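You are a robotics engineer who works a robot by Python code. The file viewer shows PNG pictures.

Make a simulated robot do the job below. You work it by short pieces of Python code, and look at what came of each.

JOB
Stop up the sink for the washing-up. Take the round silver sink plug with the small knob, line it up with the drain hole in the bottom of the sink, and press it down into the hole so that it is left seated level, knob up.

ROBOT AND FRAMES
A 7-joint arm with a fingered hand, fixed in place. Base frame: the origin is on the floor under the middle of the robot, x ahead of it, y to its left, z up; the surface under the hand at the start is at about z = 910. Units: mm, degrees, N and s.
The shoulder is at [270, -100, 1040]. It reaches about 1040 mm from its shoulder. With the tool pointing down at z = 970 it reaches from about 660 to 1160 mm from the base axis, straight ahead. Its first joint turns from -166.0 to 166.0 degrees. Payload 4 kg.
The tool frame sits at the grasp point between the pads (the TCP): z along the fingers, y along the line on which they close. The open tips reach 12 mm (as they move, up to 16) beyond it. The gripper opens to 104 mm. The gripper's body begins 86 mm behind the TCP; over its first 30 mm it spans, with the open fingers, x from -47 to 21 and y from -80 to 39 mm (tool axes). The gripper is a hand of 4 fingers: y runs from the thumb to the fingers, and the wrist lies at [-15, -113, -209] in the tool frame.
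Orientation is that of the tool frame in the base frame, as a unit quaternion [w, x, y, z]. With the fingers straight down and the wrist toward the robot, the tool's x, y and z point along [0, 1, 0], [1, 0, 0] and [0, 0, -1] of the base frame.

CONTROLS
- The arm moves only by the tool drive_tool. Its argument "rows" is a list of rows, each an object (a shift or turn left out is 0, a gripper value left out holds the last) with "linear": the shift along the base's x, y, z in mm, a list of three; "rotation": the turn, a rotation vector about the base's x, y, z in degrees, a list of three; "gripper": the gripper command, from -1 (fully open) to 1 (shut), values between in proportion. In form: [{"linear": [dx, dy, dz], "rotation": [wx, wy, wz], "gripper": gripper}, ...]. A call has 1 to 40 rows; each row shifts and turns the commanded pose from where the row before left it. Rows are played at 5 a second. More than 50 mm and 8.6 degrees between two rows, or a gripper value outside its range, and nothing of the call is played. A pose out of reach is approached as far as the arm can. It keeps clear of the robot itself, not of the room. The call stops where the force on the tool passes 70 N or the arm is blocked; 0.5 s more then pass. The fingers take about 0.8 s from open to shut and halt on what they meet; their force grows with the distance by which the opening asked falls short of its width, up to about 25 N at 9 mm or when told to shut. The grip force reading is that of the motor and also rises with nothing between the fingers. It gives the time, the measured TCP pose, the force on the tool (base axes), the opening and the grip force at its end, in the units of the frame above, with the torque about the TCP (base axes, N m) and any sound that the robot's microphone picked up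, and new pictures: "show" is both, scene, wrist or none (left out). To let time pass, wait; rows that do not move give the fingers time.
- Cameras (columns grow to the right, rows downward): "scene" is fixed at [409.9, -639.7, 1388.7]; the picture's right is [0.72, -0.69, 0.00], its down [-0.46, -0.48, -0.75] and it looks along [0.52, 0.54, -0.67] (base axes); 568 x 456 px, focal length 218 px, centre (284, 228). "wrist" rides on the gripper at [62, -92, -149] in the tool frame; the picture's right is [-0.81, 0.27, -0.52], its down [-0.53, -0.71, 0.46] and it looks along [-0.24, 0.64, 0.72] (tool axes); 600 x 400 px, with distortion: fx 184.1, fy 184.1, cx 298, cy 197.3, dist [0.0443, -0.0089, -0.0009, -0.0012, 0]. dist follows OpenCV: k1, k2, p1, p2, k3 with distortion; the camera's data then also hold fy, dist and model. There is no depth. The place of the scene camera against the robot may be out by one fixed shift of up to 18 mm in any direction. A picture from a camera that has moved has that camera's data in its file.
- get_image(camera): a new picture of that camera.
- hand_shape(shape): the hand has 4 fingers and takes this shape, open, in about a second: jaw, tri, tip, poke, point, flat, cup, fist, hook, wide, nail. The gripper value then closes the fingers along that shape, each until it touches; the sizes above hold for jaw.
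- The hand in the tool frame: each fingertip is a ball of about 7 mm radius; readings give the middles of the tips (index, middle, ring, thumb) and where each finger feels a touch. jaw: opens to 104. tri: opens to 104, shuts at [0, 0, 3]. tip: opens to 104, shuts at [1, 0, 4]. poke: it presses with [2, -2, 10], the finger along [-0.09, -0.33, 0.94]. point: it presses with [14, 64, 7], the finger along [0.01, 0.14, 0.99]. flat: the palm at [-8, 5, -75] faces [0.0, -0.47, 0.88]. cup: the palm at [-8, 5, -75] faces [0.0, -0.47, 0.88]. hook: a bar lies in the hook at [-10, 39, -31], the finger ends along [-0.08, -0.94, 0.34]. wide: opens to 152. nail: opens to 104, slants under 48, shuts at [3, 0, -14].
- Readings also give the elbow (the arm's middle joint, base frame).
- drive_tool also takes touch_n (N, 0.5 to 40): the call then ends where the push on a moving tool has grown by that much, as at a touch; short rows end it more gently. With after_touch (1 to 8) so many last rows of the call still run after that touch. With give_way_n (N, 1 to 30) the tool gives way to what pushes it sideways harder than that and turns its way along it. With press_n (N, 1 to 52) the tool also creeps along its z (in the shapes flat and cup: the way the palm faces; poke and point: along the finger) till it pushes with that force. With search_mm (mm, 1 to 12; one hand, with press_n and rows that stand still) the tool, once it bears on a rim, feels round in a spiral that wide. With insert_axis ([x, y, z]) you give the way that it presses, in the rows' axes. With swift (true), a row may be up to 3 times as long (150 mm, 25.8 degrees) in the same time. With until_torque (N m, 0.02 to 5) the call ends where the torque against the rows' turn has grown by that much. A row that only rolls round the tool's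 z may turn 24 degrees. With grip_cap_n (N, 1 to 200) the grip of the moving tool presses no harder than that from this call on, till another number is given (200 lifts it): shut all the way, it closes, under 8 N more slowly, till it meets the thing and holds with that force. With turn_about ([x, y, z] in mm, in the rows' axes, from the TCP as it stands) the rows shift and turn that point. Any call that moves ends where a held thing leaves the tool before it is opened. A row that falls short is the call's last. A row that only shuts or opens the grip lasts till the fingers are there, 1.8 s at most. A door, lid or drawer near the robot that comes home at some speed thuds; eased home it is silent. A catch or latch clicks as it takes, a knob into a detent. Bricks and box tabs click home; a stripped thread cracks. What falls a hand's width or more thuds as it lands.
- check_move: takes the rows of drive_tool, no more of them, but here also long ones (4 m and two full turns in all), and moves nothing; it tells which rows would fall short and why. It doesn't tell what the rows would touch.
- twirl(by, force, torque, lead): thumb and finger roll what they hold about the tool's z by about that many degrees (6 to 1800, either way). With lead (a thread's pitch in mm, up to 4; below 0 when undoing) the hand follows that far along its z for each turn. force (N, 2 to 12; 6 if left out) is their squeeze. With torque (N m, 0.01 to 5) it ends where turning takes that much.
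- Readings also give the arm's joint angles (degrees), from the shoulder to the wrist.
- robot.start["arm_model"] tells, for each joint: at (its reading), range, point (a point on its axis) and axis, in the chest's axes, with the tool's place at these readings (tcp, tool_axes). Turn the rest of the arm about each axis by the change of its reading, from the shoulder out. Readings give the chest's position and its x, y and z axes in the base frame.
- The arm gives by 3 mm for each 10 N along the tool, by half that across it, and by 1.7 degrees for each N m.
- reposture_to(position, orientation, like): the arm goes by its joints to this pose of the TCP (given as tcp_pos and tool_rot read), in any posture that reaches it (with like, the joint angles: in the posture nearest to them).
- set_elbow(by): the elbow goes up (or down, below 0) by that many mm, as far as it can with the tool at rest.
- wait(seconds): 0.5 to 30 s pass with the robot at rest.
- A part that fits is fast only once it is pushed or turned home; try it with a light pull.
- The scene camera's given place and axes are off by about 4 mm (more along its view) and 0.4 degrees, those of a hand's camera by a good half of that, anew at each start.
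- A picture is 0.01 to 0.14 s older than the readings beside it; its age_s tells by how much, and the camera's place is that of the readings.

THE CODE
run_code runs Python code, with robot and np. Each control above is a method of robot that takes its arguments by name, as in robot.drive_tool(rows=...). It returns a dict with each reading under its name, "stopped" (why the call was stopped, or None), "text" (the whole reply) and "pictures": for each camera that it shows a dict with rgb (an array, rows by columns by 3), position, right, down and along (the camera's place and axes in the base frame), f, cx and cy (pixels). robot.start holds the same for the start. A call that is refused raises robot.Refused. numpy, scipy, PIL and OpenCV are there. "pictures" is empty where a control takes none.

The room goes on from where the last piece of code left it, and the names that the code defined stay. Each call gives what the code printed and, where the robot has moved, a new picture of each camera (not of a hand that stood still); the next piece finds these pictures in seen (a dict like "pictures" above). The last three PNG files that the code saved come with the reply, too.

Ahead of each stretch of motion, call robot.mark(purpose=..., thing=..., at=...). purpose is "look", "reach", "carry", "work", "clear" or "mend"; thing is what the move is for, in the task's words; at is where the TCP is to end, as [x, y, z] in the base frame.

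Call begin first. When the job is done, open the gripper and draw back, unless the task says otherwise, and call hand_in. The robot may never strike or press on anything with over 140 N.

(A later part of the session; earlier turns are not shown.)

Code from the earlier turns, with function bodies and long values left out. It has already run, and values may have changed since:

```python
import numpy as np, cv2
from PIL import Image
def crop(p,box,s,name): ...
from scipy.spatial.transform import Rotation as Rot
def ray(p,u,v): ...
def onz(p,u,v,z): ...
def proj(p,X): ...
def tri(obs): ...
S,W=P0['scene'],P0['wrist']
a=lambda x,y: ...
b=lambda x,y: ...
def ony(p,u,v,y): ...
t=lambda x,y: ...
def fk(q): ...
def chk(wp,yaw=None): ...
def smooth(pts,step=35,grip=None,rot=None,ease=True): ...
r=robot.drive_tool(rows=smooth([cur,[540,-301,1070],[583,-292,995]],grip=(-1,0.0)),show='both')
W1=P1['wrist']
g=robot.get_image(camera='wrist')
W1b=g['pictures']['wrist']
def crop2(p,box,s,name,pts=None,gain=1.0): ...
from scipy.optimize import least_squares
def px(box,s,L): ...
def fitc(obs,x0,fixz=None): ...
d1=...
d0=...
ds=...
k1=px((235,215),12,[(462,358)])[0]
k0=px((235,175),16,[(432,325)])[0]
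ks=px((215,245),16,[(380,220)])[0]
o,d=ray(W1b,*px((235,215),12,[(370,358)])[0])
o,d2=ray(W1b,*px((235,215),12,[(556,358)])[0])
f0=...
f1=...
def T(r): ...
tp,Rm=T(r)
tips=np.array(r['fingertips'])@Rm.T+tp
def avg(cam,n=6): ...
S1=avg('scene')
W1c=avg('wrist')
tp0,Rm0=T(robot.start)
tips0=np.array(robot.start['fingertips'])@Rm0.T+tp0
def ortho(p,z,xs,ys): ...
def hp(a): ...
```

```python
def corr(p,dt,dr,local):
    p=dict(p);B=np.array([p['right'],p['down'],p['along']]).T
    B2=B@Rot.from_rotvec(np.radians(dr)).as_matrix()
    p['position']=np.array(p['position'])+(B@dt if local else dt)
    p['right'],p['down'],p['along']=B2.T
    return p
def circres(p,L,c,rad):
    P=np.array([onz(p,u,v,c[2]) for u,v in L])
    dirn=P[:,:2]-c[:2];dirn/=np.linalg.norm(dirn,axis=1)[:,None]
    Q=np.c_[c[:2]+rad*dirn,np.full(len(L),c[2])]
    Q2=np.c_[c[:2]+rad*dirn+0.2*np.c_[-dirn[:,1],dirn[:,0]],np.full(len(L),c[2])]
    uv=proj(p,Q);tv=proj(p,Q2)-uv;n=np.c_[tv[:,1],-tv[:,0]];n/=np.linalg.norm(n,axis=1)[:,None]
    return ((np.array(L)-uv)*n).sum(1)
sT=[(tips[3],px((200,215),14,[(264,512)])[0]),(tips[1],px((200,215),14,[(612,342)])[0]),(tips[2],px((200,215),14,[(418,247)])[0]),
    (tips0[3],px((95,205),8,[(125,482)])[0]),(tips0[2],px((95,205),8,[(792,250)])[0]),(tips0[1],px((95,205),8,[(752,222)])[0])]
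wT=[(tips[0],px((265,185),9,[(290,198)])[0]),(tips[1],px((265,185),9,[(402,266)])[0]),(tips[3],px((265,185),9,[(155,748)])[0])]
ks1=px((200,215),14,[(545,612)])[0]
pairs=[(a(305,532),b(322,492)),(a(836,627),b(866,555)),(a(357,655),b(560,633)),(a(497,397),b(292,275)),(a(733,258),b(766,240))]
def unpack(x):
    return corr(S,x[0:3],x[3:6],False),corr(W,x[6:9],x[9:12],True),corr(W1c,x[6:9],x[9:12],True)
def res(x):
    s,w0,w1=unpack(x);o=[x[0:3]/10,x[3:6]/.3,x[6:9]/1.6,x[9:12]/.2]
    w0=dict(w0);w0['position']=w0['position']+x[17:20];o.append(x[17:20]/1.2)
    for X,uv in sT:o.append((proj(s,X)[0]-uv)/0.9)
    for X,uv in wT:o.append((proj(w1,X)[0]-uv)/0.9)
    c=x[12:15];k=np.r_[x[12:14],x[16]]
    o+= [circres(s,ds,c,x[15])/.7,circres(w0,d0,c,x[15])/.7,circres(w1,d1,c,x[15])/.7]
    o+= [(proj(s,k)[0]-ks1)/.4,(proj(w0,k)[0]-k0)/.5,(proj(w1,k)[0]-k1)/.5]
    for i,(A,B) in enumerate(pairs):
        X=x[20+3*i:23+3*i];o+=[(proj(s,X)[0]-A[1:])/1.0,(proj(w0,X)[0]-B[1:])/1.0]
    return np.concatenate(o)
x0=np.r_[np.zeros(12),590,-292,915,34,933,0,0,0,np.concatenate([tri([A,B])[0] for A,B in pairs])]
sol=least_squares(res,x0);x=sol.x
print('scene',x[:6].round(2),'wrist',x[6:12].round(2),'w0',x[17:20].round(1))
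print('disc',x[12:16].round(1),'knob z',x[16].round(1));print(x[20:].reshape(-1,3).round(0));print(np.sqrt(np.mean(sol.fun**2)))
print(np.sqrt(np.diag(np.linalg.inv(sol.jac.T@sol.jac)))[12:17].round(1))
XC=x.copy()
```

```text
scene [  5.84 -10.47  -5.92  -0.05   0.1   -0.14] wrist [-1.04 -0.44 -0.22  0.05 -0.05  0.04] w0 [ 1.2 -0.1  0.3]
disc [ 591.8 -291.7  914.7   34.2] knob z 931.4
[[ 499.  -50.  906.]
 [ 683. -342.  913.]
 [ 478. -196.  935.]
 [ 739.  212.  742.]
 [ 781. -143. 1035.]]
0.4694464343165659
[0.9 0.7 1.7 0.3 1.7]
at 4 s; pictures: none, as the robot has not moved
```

```python
robot.mark(purpose='reach',thing='sink plug knob',at=[590.6,-291.6,934])
cur=np.array(r['tcp_pos'])
r=robot.drive_tool(rows=smooth([cur,[588,-290.5,968],[590,-291,946]],step=14,grip=(0,0.2)),show='both');print(r['text'])
S2=corr(avg('scene'),XC[:3],XC[3:6],False);W2=corr(avg('wrist'),XC[6:9],XC[9:12],True)
tp,Rm=T(r);tips2=np.array(r['fingertips'])@Rm.T+tp
K=np.r_[XC[12:14],XC[16]]
th=np.linspace(0,2*np.pi,24,endpoint=False)
circ=lambda c,R:np.c_[c[0]+R*np.cos(th),c[1]+R*np.sin(th),np.full(len(th),c[2])]
pts=np.vstack([tips2,K,circ(XC[12:15],XC[15])])
crop2(S2,(205,225,275,290),14,'a.png',proj(S2,pts),1.5)
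crop2(W2,(245,190,335,285),10,'b.png',proj(W2,pts),1.8)
print(tips2)
```

```text
clock: 5.2
tcp_pos: [592.8, -292.6, 943.0]
tool_rot: [-0.002, 0.707, 0.707, 0.001]
ft_force: [-0.2, -0.2, 0.0]
torque: [0.0, 0.02, -0.01]
finger_gap: 41.5
grip_force: 0.0
shape: tri
fingertips: [[8.4, 28.6, 3.6], [-8.8, 28.2, 4.5], [-25.2, -7.3, -55.0], [-0.1, -29.1, 3.3]]
joint angles: [-60.4, -22.8, -95.2, 145.8, 14.6, 2.8, -55.7]
elbow: [222.7, -265.6, 1431.7]
joints allow a turn about the tool's z of: [0.0, -220.0]
chest position: [272.8, -1.7, 1038.6]
chest axes: [[1.0, 0.0, -0.0014], [0.0, 1.0, 0.0016], [0.0014, -0.0016, 1.0]]
[[ 621.39490469 -284.18471406  939.39522698]
 [ 620.99358049 -301.38074148  938.42281768]
 [ 585.57772478 -318.03317435  997.90284494]
 [ 563.69536122 -292.68608367  939.74076831]]
at 5 s; pictures: scene, wrist, a.png, b.png
```

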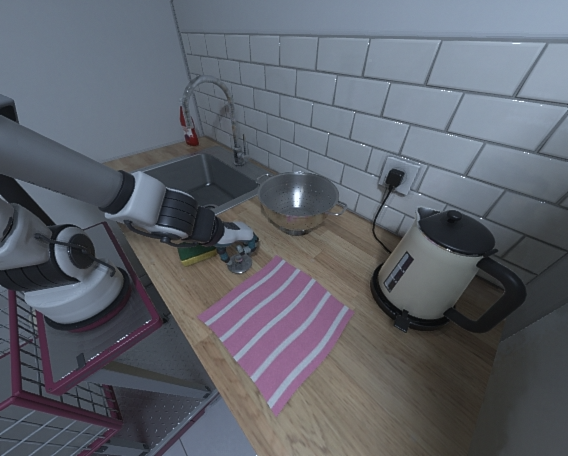

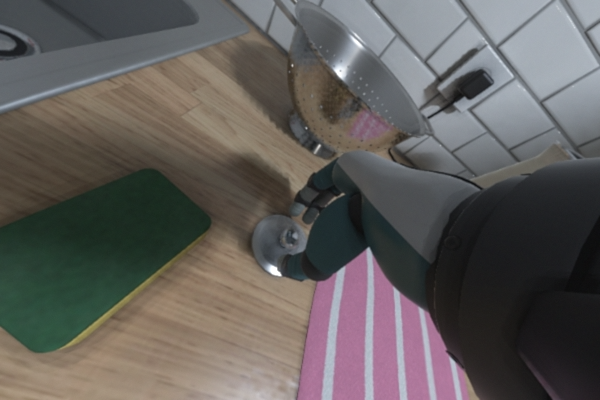

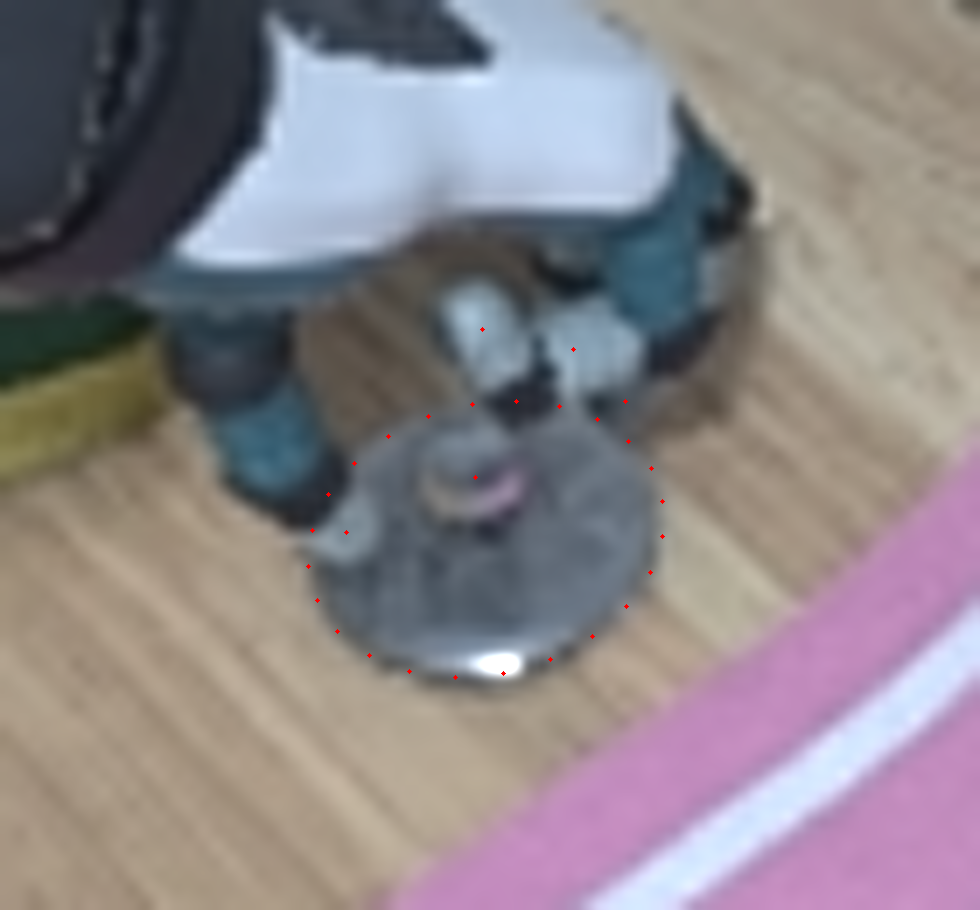

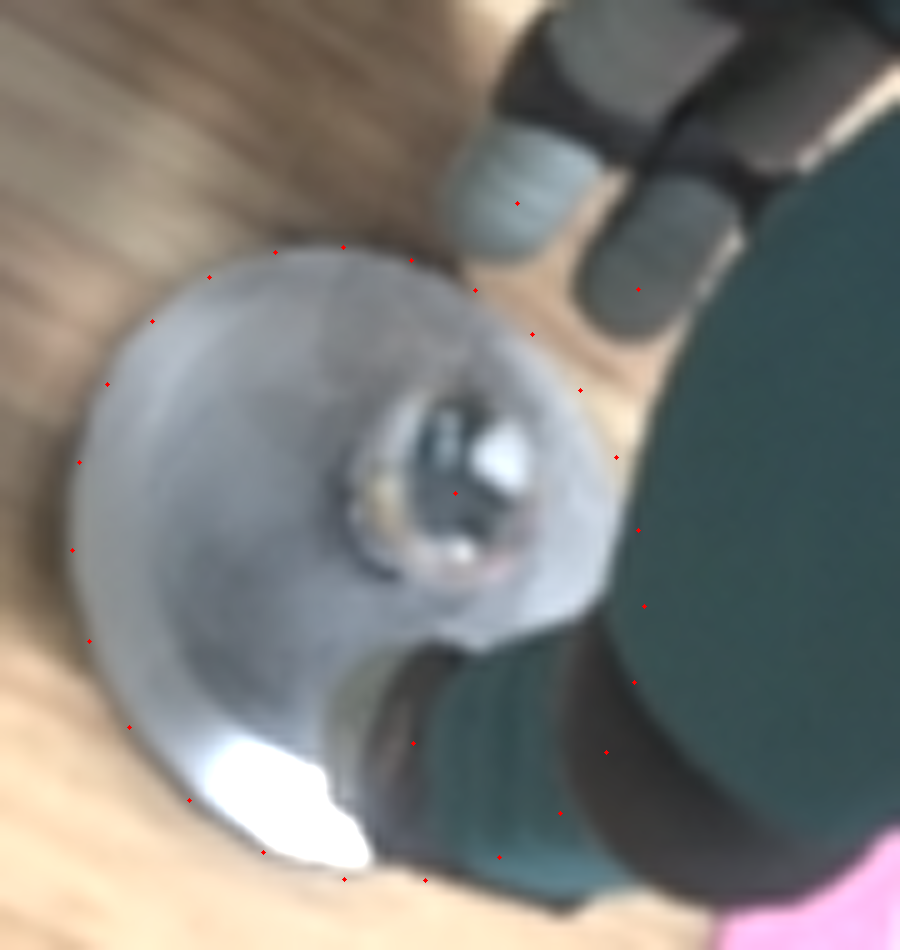

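```python
rows=[{'linear':[-0.3,0.4,-4],'gripper':0.27},{'linear':[-0.2,0.3,-3],'gripper':0.33},{'linear':[-0.1,0.2,-2],'gripper':0.38}]
print(robot.check_move(rows=rows)['text'])
r=robot.drive_tool(rows=rows,touch_n=4);print(r['text'])
if r['stopped'] is None and abs(r['tcp_pos'][2]-934)<2.5:
    r=robot.drive_tool(rows=[{'gripper':1}],grip_cap_n=12,show='both');print(r['text'])
S3=corr(avg('scene'),XC[:3],XC[3:6],False);W3=corr(avg('wrist'),XC[6:9],XC[9:12],True)
tp,Rm=T(r);tips3=np.array(r['fingertips'])@Rm.T+tp
pts=np.vstack([tips3,K,circ(XC[12:15],XC[15])])
crop2(S3,(205,225,275,290),14,'a.png',proj(S3,pts),1.5)
crop2(W3,(245,190,335,285),10,'b.png',proj(W3,pts),1.8)
```

```text
every row is in reach
fingertips at the last pose, as now bent (base frame): [[620.0, -282.0, 931.0], [620.0, -300.0, 931.0], [585.0, -316.0, 990.0], [563.0, -291.0, 932.0]]
clock: 6.3
tcp_pos: [592.5, -291.4, 933.7]
tool_rot: [-0.002, 0.707, 0.707, 0.001]
ft_force: [0.6, -1.1, -0.1]
torque: [-0.01, -0.02, 0.0]
finger_gap: 29.5
grip_force: 0.0
shape: tri
fingertips: [[7.9, 20.9, 3.6], [-10.0, 21.6, 4.6], [-24.5, -7.8, -56.1], [0.5, -19.7, 2.3]]
joint angles: [-63.0, -23.7, -98.0, 146.5, 14.2, 0.8, -55.9]
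elbow: [226.4, -274.8, 1425.4]
joints allow a turn about the tool's z of: [0.0, -220.0]
chest position: [272.8, -1.5, 1038.6]
chest axes: [[1.0, 0.0, -0.0014], [0.0, 1.0, 0.0015], [0.0014, -0.0015, 1.0]]
clock: 7.8
tcp_pos: [592.5, -291.4, 933.7]
tool_rot: [-0.002, 0.707, 0.707, 0.001]
ft_force: [-0.6, 1.3, -0.2]
mean force: [-0.2, 0.14, 0.0]
torque: [0.03, -0.03, -0.01]
finger_gap: 13.3
grip_force: 8.7
shape: tri
fingertips: [[9.5, 13.1, 3.9], [-8.9, 14.0, 5.1], [-25.2, -7.1, -61.1], [-0.5, -14.0, 2.9]]
touch: [[5.8, 8.6, 4.1], [-6.5, 8.3, 4.1], -, [0.2, -8.8, 3.0]]
joint angles: [-63.0, -23.7, -97.9, 146.5, 14.1, 0.8, -55.9]
elbow: [226.4, -274.8, 1425.4]
joints allow a turn about the tool's z of: [0.0, -220.0]
chest position: [272.8, -1.5, 1038.6]
chest axes: [[1.0, 0.0, -0.0014], [0.0, 1.0, 0.0015], [0.0014, -0.0015, 1.0]]
at 8 s; pictures: scene, wrist, a.png, b.png
```

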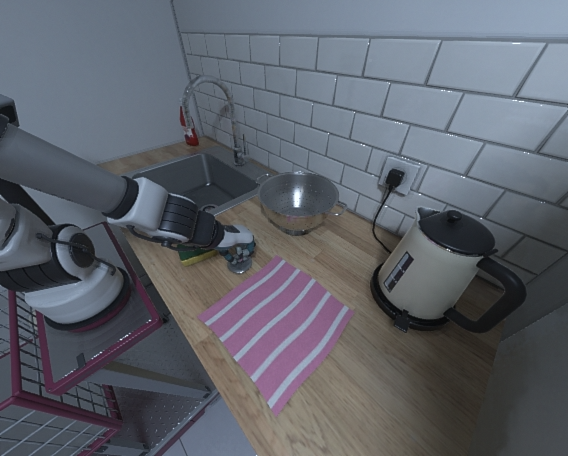

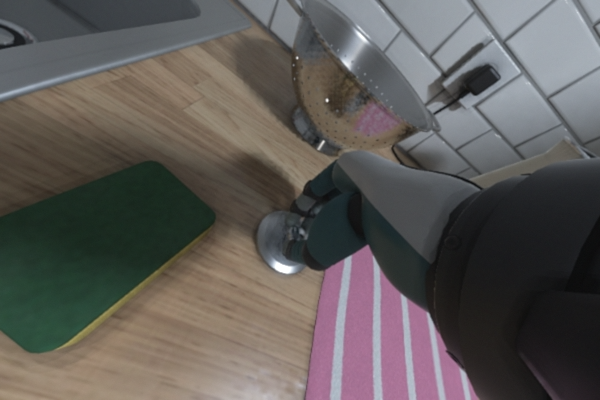

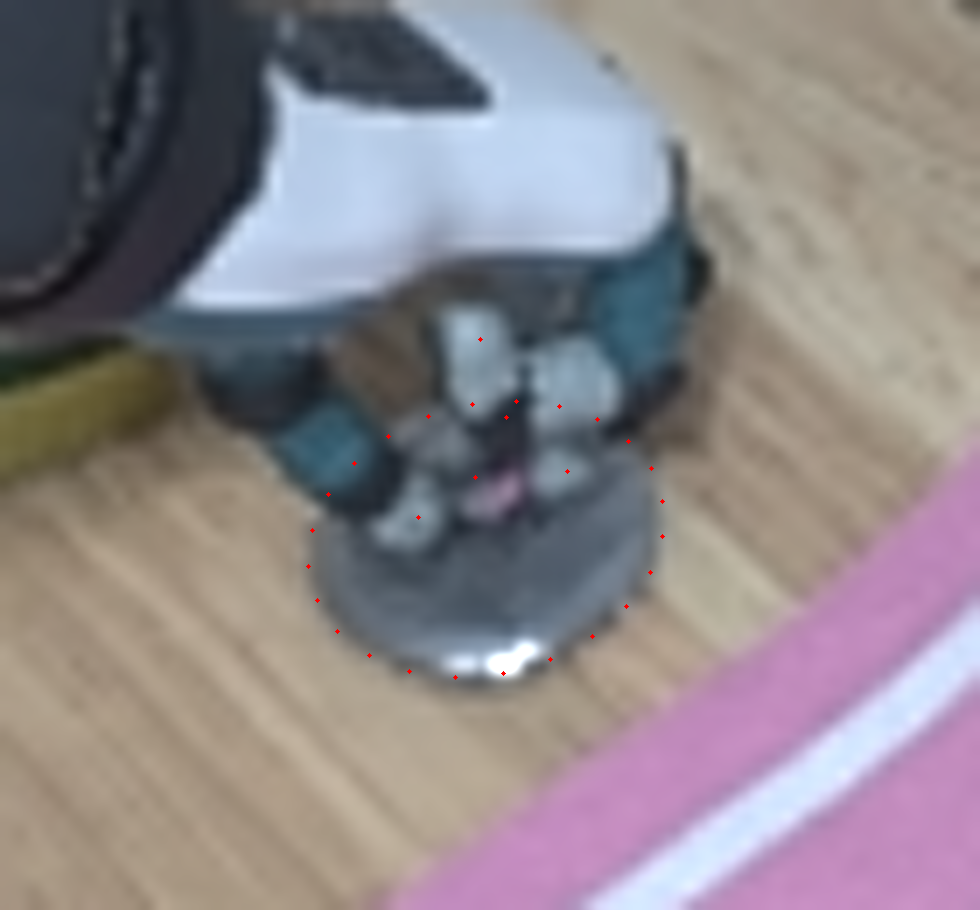

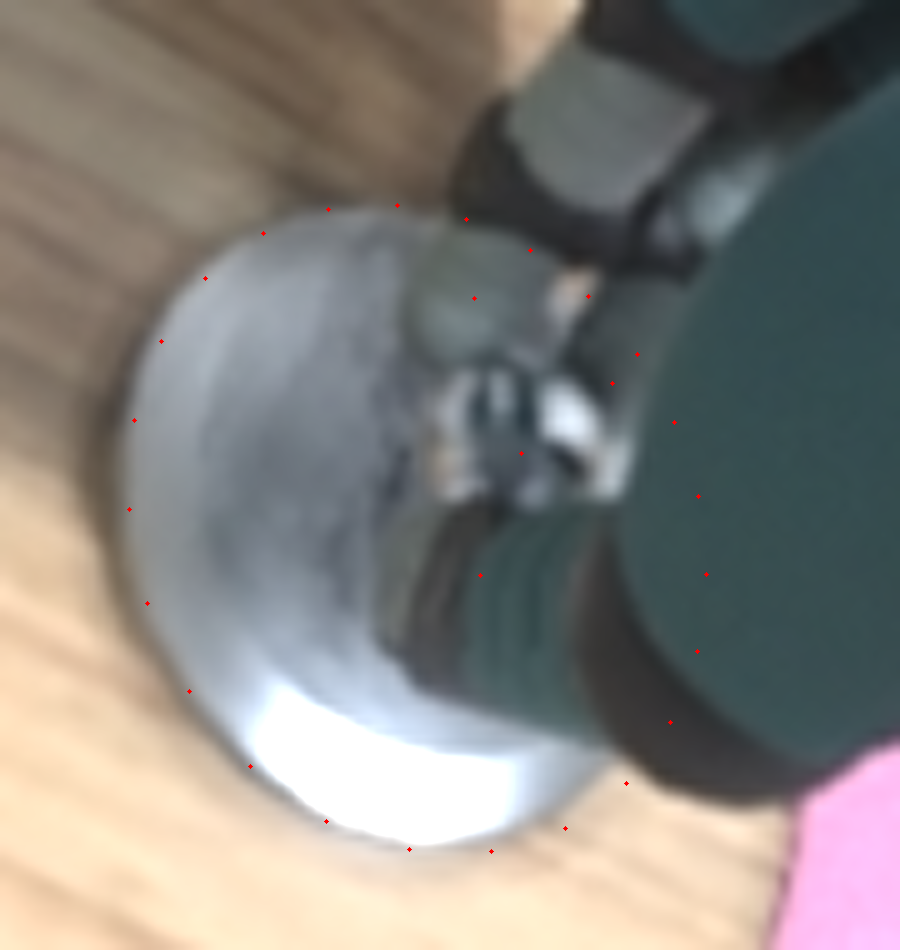

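```python
Sc,W0c,W1cc=unpack(XC)
cs=[a(*q)[1:] for q in [(745,320),(770,265),(850,220),(950,207),(765,365),(830,410),(920,428),(995,425)]]
cw=[b(*q)[1:] for q in [(797,275),(810,240),(850,232),(930,275),(1000,345),(1015,420),(960,443),(880,400),(820,335)]]
print('colander rim',fitc([(Sc,cs),(W0c,cw)],[820,-260,1030,100]))
print('flange',fitc([(W0c,f0),(W1cc,f1)],[740,210,740,45]))
for q in [a(110,240),a(465,115),a(745,270)]: print(onz(Sc,*q[1:],912).round(0))
print(onz(W0c,*b(645,240)[1:],912).round(0),onz(W0c,*b(320,440)[1:],912).round(0))
print([ony(Sc,*t(*q)[1:],211).round(0).tolist() for q in [(590,830),(530,340),(330,150),(165,340),(200,545)]])
cur=np.array(r['tcp_pos'])
path=[cur,cur+[1,0,35],[615,-215,1035],[640,-90,1045],[672,35,990],[712,150,890],[734,200,825]]
rows=smooth(path,step=34)
print(len(rows),max(np.linalg.norm(q['linear']) for q in rows),np.round([q['linear'] for q in rows[:4]],1));print(robot.check_move(rows=rows)['text'])
```

```text
colander rim (array([ 831.8, -276.1, 1030.4,  117.3]), np.float64(0.73))
flange (array([743.5, 212.8, 736.3,  46. ]), np.float64(0.32))
[527. 421. 912.]
[880. 452. 912.]
[895.   3. 912.]
[866. -18. 912.] [521. -30. 912.]
[[939.0, 211.0, 916.0], [945.0, 211.0, 1175.0], [857.0, 211.0, 1261.0], [762.0, 211.0, 1201.0], [753.0, 211.0, 1117.0]]
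25 35.457825580740476 [[ 0.2  0.  14.1]
 [ 0.6  0.  15.7]
 [ 1.3  2.  15.5]
 [ 3.5 10.9 17.6]]
every row is in reach
fingertips at the last pose, as now bent (base frame): [[747.0, 209.0, 822.0], [748.0, 191.0, 822.0], [727.0, 175.0, 887.0], [720.0, 200.0, 823.0]]
at 8 s; pictures: scene, wrist
```

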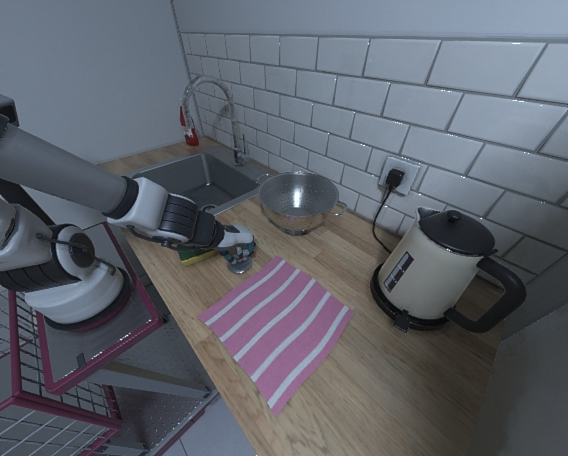

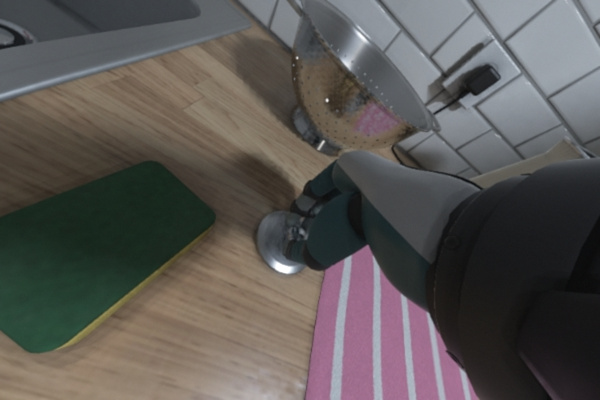

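```python
robot.mark(purpose='carry',thing='sink plug to the drain hole',at=[743,212,762])
path=[cur,cur+[1,0,35],[615,-215,1030],[642,-90,1038],[676,35,985],[714,150,880]]
rows=smooth(path,step=34)
print(robot.check_move(rows=rows)['text'].split('\n')[0])
r=robot.drive_tool(rows=rows,show='both');print(r['text'])
W4=corr(avg('wrist'),XC[6:9],XC[9:12],True);r4=r
tp,Rm=T(r)
crop2(W4,(190,160,340,300),7,'a.png',proj(W4,np.vstack([circ([743.5,212.8,736.3],46),circ(tp+[0,0,-19],34.2)])),1.8)
```

```text
every row is in reach
clock: 12.9
tcp_pos: [713.0, 149.4, 880.2]
tool_rot: [-0.002, 0.708, 0.706, -0.001]
ft_force: [-0.5, 0.6, -0.7]
torque: [0.03, -0.06, 0.0]
finger_gap: 12.5
grip_force: 12.1
shape: tri
fingertips: [[7.9, 12.5, 3.9], [-9.4, 13.1, 4.1], [-25.0, -3.6, -66.0], [-0.5, -14.0, 2.9]]
touch: [[6.5, 8.9, 3.6], [-7.0, 9.9, 3.5], -, [0.5, -9.3, 2.9]]
joint angles: [11.9, 37.7, 58.5, 130.8, -104.1, 50.6, 122.9]
elbow: [547.0, -125.7, 1360.0]
joints allow a turn about the tool's z of: [190.0, -230.0]
chest position: [272.3, -0.6, 1038.2]
chest axes: [[1.0, 0.0, -0.0018], [0.0, 1.0, 0.0005], [0.0018, -0.0005, 1.0]]
at 13 s; pictures: scene, wrist, a.png
```

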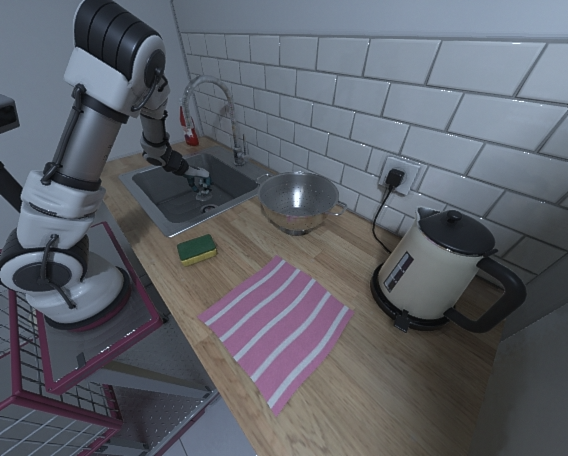

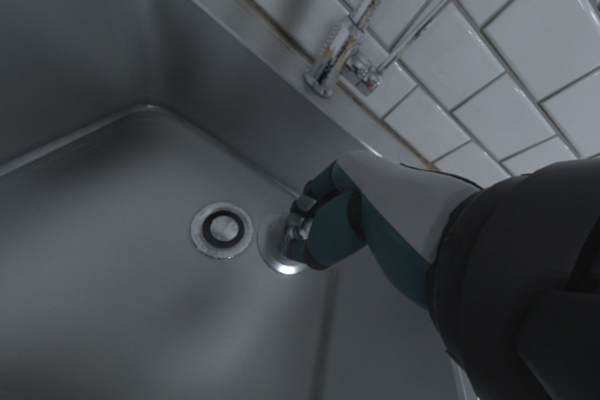

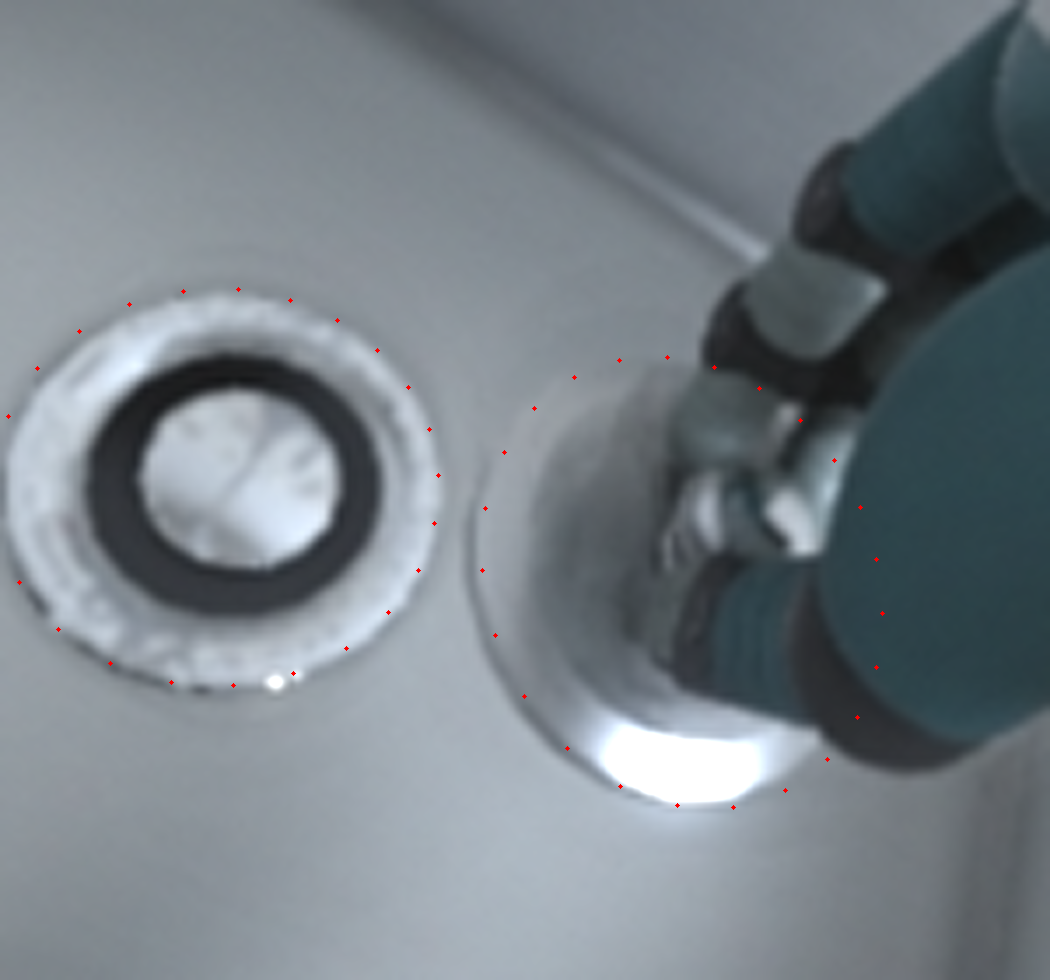

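```python
from scipy.ndimage import map_coordinates, gaussian_filter1d
def edge(p,c,R,dR,sign,angs=None):
    g=np.asarray(p['rgb'],float).mean(2);out=[]
    for t_ in (np.linspace(0,2*np.pi,48,endpoint=False) if angs is None else angs):
        rr=np.arange(R-dR,R+dR,0.1)
        uv=proj(p,np.c_[c[0]+rr*np.cos(t_),c[1]+rr*np.sin(t_),np.full(len(rr),c[2])])
        v=map_coordinates(g,[uv[:,1],uv[:,0]],order=3)
        d=gaussian_filter1d(v,4,order=1,mode='nearest')*sign
        out.append(tuple(uv[d.argmax()]))
    return out
def fit2(obs,x0,z=None):
    if z is None:
        s=least_squares(lambda x:np.concatenate([circres(p,L,x[:3],x[3]) for p,L in obs]),x0,loss='soft_l1',f_scale=.4);return s.x.round(1),np.sqrt(np.mean(s.fun**2)).round(2)
    s=least_squares(lambda x:np.concatenate([circres(p,L,np.r_[x[:2],z],x[2]) for p,L in obs]),[x0[0],x0[1],x0[3]],loss='soft_l1',f_scale=.4);return np.r_[s.x[:2],z,s.x[2]].round(1),np.sqrt(np.mean(s.fun**2)).round(2)
c0=[743.5,212,736.3]
f4=edge(W4,c0,45.5,4,-1);k4=edge(W4,c0,31,5,1);i4=edge(W4,c0,21,5,-1)
print('flange 3 views',fit2([(W0c,f0),(W1cc,f1),(W4,f4)],c0+[46]))
for z in (730,735,740):print(z,fit2([(W4,f4)],c0+[46],z),fit2([(W4,k4)],c0+[31],z),fit2([(W4,i4)],c0+[21],z))
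kk1=px((0,40),12,[(30,262),(160,243),(300,255),(450,300),(570,370),(620,450),(590,505),(480,540),(330,538),(170,505),(30,440)])
kk0=px((65,65),14,[(258,320),(310,268),(420,247),(540,275),(650,335),(712,400),(700,465),(610,492),(490,485),(370,435),(290,380)])
print('dark ring',fit2([(W0c,kk0),(W1cc,kk1),(W4,k4)],c0+[31]))
ii1=px((0,40),12,[(55,340),(100,292),(200,272),(330,288),(450,340),(512,420),(490,470),(410,495),(300,485),(180,450),(85,400)])
print('inner',fit2([(W1cc,ii1),(W4,i4)],c0+[21]))
pl=px((190,160),7,[(472,560),(478,490),(485,640),(520,700),(570,752),(630,790),(700,804),(760,790),(810,762)])
pl3=px((245,190),10,[(118,480),(128,390),(165,305),(235,240),(330,208),(410,207),(130,590),(185,690),(260,780),(340,830),(430,846),(520,825),(595,770)])
print('plug at grasp',fit2([(W3,pl3)],[592,-291,914.7,34],914.7),'tcp 592.5,-291.4,933.7')
print('plug now',fit2([(W4,pl)],[713,149,861,34],861.2),tp)
s=least_squares(lambda x:circres(W4,pl,np.r_[x,861.2],34.2),[713,149]);print(s.x)
s=least_squares(lambda x:circres(W3,pl3,np.r_[x,914.7],34.2),[592,-291]);print(s.x)
crop2(W4,(180,190,320,285),8,'a.png',f4+k4+i4+pl,1.8)
crop2(W3,(180,190,320,285),8,'b.png',pl3,1.5)
```

```text
flange 3 views (array([742.8, 211. , 737.3,  44.8]), np.float64(0.39))
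730 (array([745.7, 210.9, 730. ,  45.8]), np.float64(0.26)) (array([745.4, 210.9, 730. ,  31.5]), np.float64(0.16)) (array([746.3, 211. , 730. ,  21.2]), np.float64(0.17))
735 (array([743.6, 210.9, 735. ,  45.1]), np.float64(0.26)) (array([743.4, 211. , 735. ,  31. ]), np.float64(0.16)) (array([744.2, 211.1, 735. ,  20.8]), np.float64(0.17))
740 (array([741.6, 211. , 740. ,  44.3]), np.float64(0.26)) (array([741.3, 211. , 740. ,  30.5]), np.float64(0.16)) (array([742.2, 211.1, 740. ,  20.4]), np.float64(0.17))
dark ring (array([742.1, 211. , 738.5,  30.7]), np.float64(0.38))
inner (array([742.6, 211.1, 739.2,  20.6]), np.float64(0.34))
plug at grasp (array([ 591.2, -289.6,  914.7,   33.5]), np.float64(0.39)) tcp 592.5,-291.4,933.7
plug now (array([713. , 151.1, 861.2,  34.2]), np.float64(0.2)) [713.  149.4 880.2]
[713.0296079  151.08887561]
[ 591.85133568 -290.08907395]
at 13 s; pictures: a.png, b.png
```

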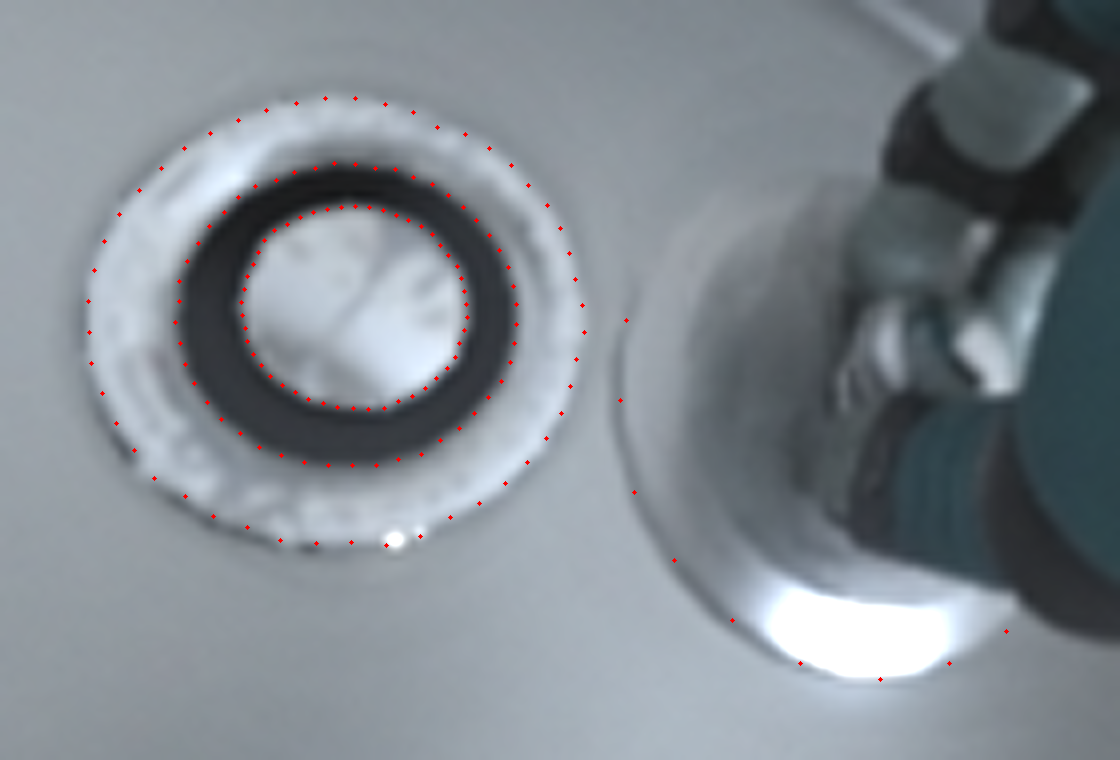

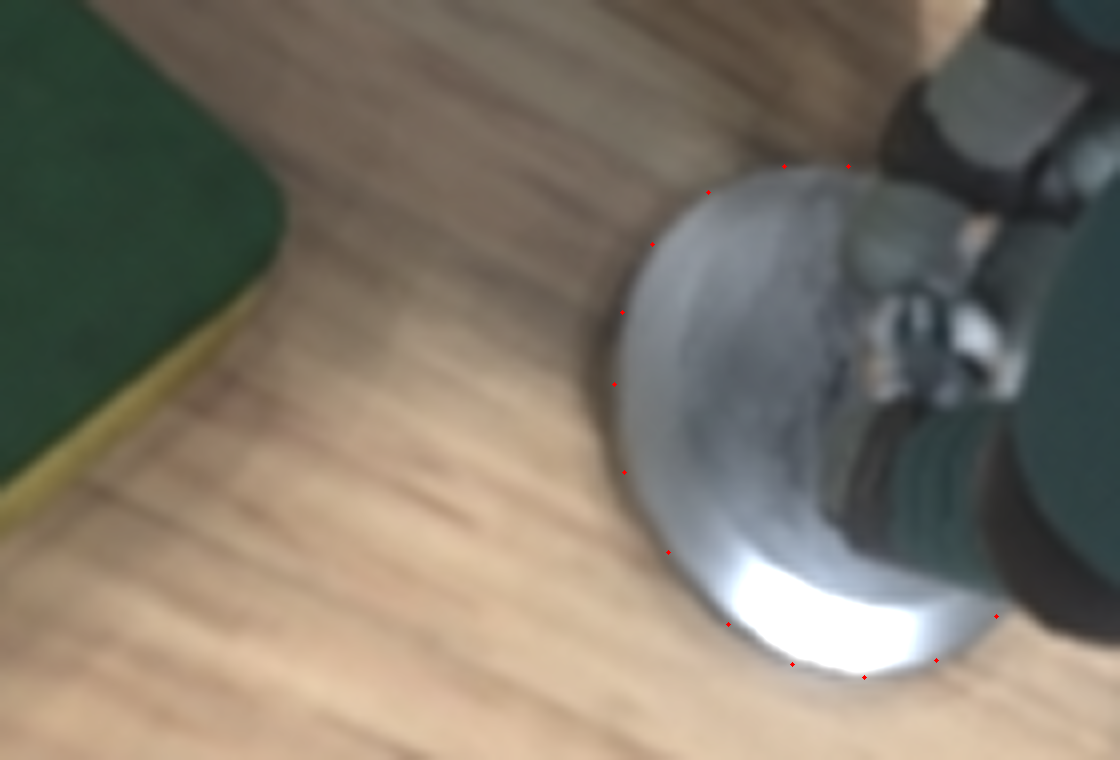

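```python
cur=np.array(r['tcp_pos'])
rows=smooth([cur,[736,197,825],[742,209,783]],step=20)
print(robot.check_move(rows=rows)['text'].split('\n')[0])
r=robot.drive_tool(rows=rows,show='both');print(r['text'])
W5=corr(avg('wrist'),XC[6:9],XC[9:12],True);r5=r
S5=corr(avg('scene'),XC[:3],XC[3:6],False)
tp,Rm=T(r)
D=np.array([742.3,211,738])
crop2(W5,(225,195,335,300),10,'a.png',proj(W5,np.vstack([circ(D,44.7),circ(D,30.7),circ(tp+[0,1.6,-19],34.2)])),1.8)
crop2(S5,(170,170,240,225),14,'b.png',None,1.8)
```

```text
every row is in reach
clock: 15.5
tcp_pos: [743.4, 210.7, 786.1]
tool_rot: [-0.002, 0.708, 0.706, -0.001]
ft_force: [0.5, 0.3, 0.3]
torque: [0.01, 0.0, 0.0]
finger_gap: 12.2
grip_force: 11.9
shape: tri
fingertips: [[7.9, 12.5, 3.9], [-9.4, 13.1, 4.1], [-25.0, -3.6, -66.0], [-0.5, -14.0, 2.9]]
touch: [[5.0, 9.0, 4.2], [-7.1, 10.2, 4.9], -, [0.0, -9.1, 3.1]]
joint angles: [-0.5, 53.7, 49.6, 120.7, -113.9, 56.9, 128.8]
elbow: [628.3, -67.2, 1271.2]
joints allow a turn about the tool's z of: [180.0, -270.0]
chest position: [272.4, -0.4, 1038.2]
chest axes: [[1.0, 0.0, -0.0019], [0.0, 1.0, 0.0003], [0.0019, -0.0003, 1.0]]
at 16 s; pictures: scene, wrist, a.png, b.png
```

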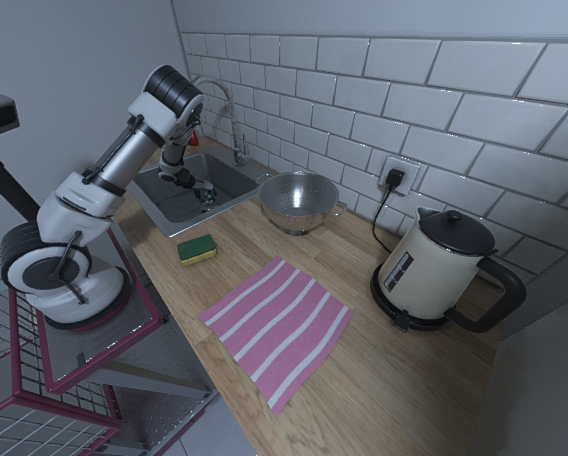

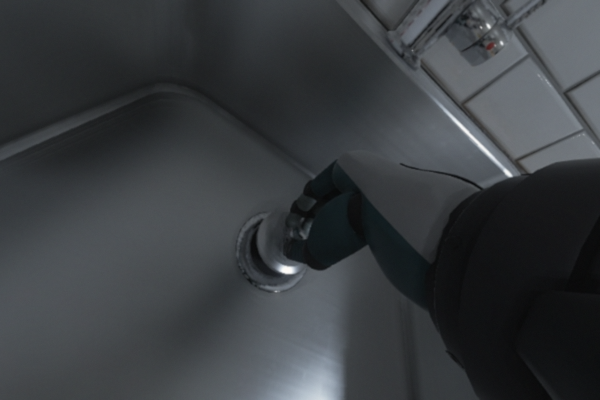

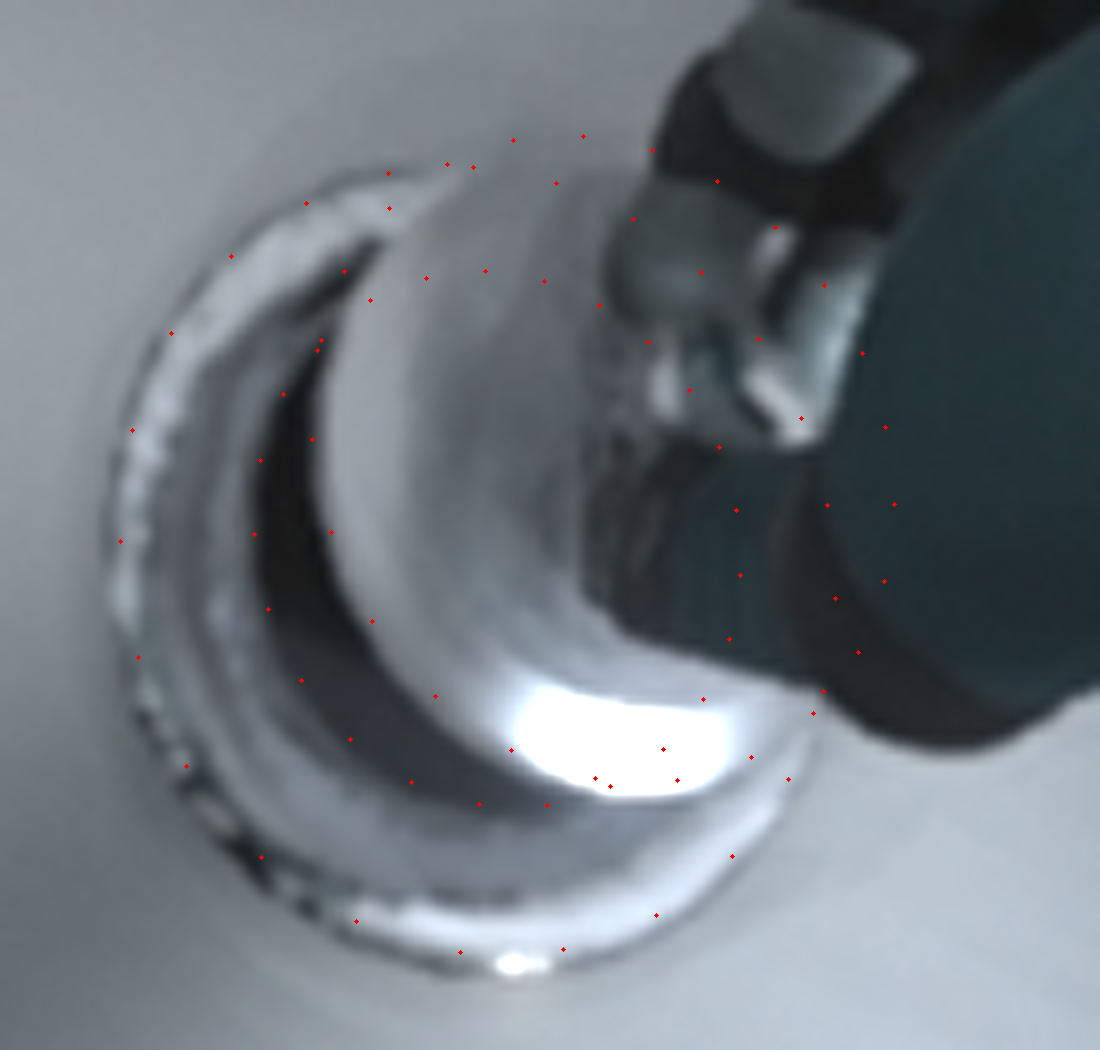

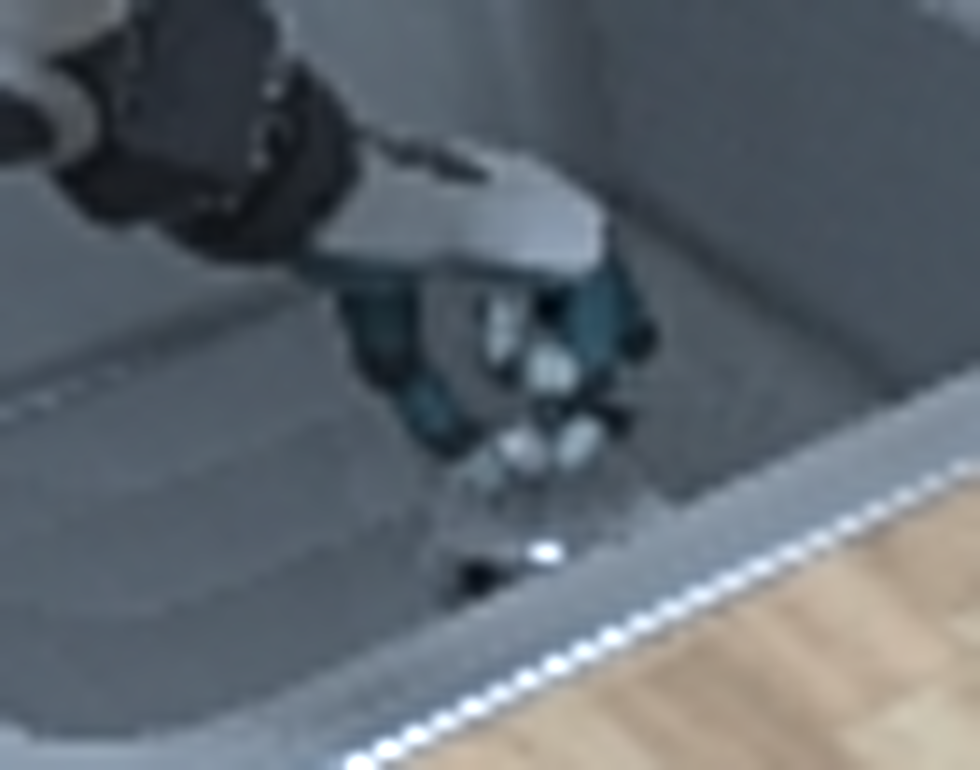

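```python
f5=px((225,195),10,[(390,175),(305,203),(228,256),(168,333),(128,430),(110,540),(128,660),(180,775),(255,868),(350,930),(455,964),(565,962),(660,925),(738,862),(795,782)])
k5=px((225,195),10,[(283,392),(258,460),(251,535),(264,612),(297,686),(347,748),(410,795),(480,818),(548,818)])
p5=px((225,195),10,[(388,238),(345,300),(322,380),(316,450),(328,535),(368,625),(432,702),(510,762),(580,793),(640,799),(700,790),(760,765)])
print('flange',fit2([(W4,f4),(W5,f5)],c0+[45]),fit2([(W5,f5)],c0+[45],738),fit2([(W5,k5)],c0+[31],738))
print('plug',fit2([(W5,p5)],[743,212,767,34],767.1),tp, W5['position']-tp, W4['position']-np.array(r4['tcp_pos']),W3['position']-[592.5,-291.4,933.7])
for z in (736,738,740):
    print(z,least_squares(lambda x:np.r_[circres(W5,f5,np.r_[x,z],44.8),circres(W5,k5,np.r_[x,z],30.7)],[743,211]).x.round(1))
print(least_squares(lambda x:circres(W5,p5,np.r_[x,767.1],34.2),[743,211]).x.round(1))
# tilt of the disc about the knob
def tiltfit(p,L,knob):
    def rs(x):
        Rt=Rot.from_rotvec(np.radians([x[0],x[1],0])).as_matrix()
        t_=np.linspace(0,2*np.pi,721)
        C=np.c_[34.0*np.cos(t_),34.0*np.sin(t_),np.full(721,-16.0)]@Rt.T+knob+x[2:5]
        uv=proj(p,C);o=[]
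        for q in L:
            i=np.linalg.norm(uv-q,axis=1).argmin();tv=uv[(i+1)%720]-uv[(i-1)%720];o.append(np.array([tv[1],-tv[0]])@(q-uv[i])/np.linalg.norm(tv)/.3)
        return np.r_[o,x[2:5]/1.0]
    return least_squares(rs,np.zeros(5)).x.round(1)
print(tiltfit(W5,p5,tp+[0,0,-3.3]),tiltfit(W3,pl3,np.array([592.5,-291.4,930.4])))
```

```text
flange (array([741.9, 211. , 738.4,  44.8]), np.float64(0.42)) (array([741.6, 210.9, 738. ,  45.2]), np.float64(0.12)) (array([742. , 210.3, 738. ,  31.5]), np.float64(0.06))
plug (array([741.4, 211.6, 767.1,  33.4]), np.float64(0.17)) [743.4 210.7 786.1] [-91.11031417  62.13761518 147.02774752] [-90.81202667  64.53707367 148.72527915] [-91.41523386  62.53704306 147.82692096]
736 [741.7 210.6]
738 [741.2 211. ]
740 [740.7 211.4]
[742.3 211.2]
[-0.6 -1.  -1.   0.3 -1. ] [ 4.2  1.1 -0.3  0.3 -2. ]
at 16 s; pictures: none, as the robot has not moved
```

```python
robot.mark(purpose='work',thing='press the sink plug into the drain hole',at=[742.4,210.4,760])
rows=[{'linear':[-0.5,-0.3,-5]},{'linear':[-0.5,-0.2,-5]},{'linear':[0,0,-4]}]+[{'linear':[0,0,-2.5]}]*9
r=robot.drive_tool(rows=rows,touch_n=4,show='both');print(r['text'])
W6=corr(avg('wrist'),XC[6:9],XC[9:12],True);r6=r
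tp,Rm=T(r)
crop2(W6,(225,185,335,290),10,'a.png',proj(W6,np.vstack([circ(D,44.7)])),2)
```

```text
clock: 17.7
tcp_pos: [742.0, 209.1, 763.6]
tool_rot: [-0.001, 0.708, 0.706, -0.001]
ft_force: [0.0, 1.0, 1.3]
torque: [-0.01, -0.01, 0.03]
finger_gap: 12.2
grip_force: 12.4
shape: tri
fingertips: [[7.0, 11.5, 4.6], [-9.4, 13.1, 4.1], [-25.0, -3.6, -66.0], [-0.5, -14.0, 2.9]]
touch: [[5.3, 9.7, 3.9], [-6.7, 8.8, 3.6], -, [0.8, -9.5, 2.3]]
joint angles: [-0.8, 56.7, 48.8, 120.7, -117.1, 58.4, 130.8]
elbow: [637.3, -63.9, 1253.8]
joints allow a turn about the tool's z of: [180.0, -280.0]
chest position: [272.4, -0.4, 1038.2]
chest axes: [[1.0, 0.0, -0.0018], [0.0, 1.0, 0.0003], [0.0018, -0.0003, 1.0]]
stopped in row 8: the force on the tool changed by as much as was asked; the commanded pose now lies on the row's line, as far along as the tool got
at 18 s; pictures: scene, wrist, a.png
```

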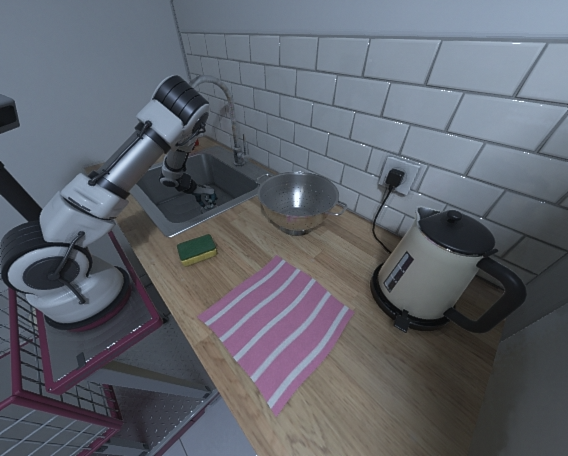

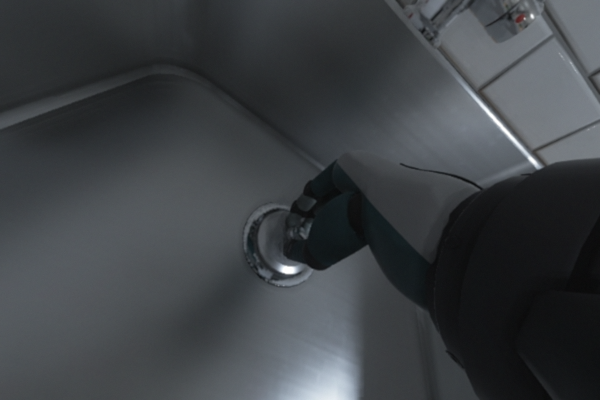

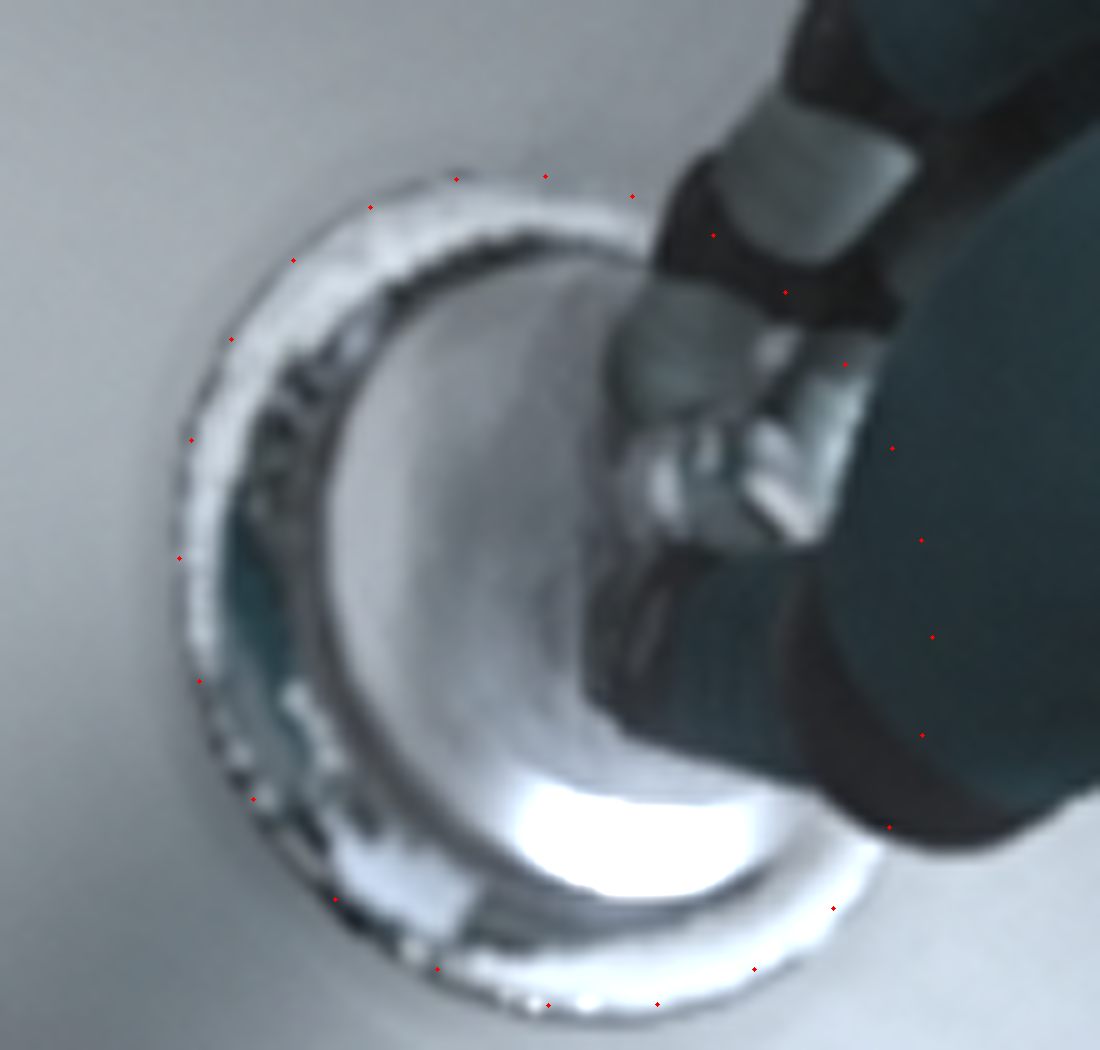

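```python
f6=px((225,185),10,[(455,180),(368,208),(290,260),(228,338),(188,440),(176,558),(195,685),(248,805),(330,905),(435,978),(550,1015),(660,1013),(760,978),(838,915)])
p6=px((225,185),10,[(630,268),(560,260),(480,280),(400,335),(350,410),(328,500),(330,600),(360,700),(420,790),(500,858),(580,892),(650,899),(720,888),(770,860)])
fl=fit2([(W6,f6)],c0+[45],738);print('flange',fl, W6['position']-tp)
print(least_squares(lambda x:circres(W6,f6,x,45),[743,211,738]).x.round(1))
print('plug',fit2([(W6,p6)],[743,212,744,34],744.6),least_squares(lambda x:circres(W6,p6,x,34.0),[743,211,745]).x.round(1))
print(tiltfit(W6,p6,tp+[0,0,-3.3]))
```

```text
flange (array([742. , 210.7, 738. ,  45.2]), np.float64(0.07)) [-91.21356742  62.03734649 147.52773634]
[741.6 211.  738.7]
plug (array([740.1, 209.3, 744.6,  33.4]), np.float64(0.14)) [741.8 208.2 741.5]
[ 0.3 -0.1 -0.5 -0.8 -2.1]
at 18 s; pictures: none, as the robot has not moved
```

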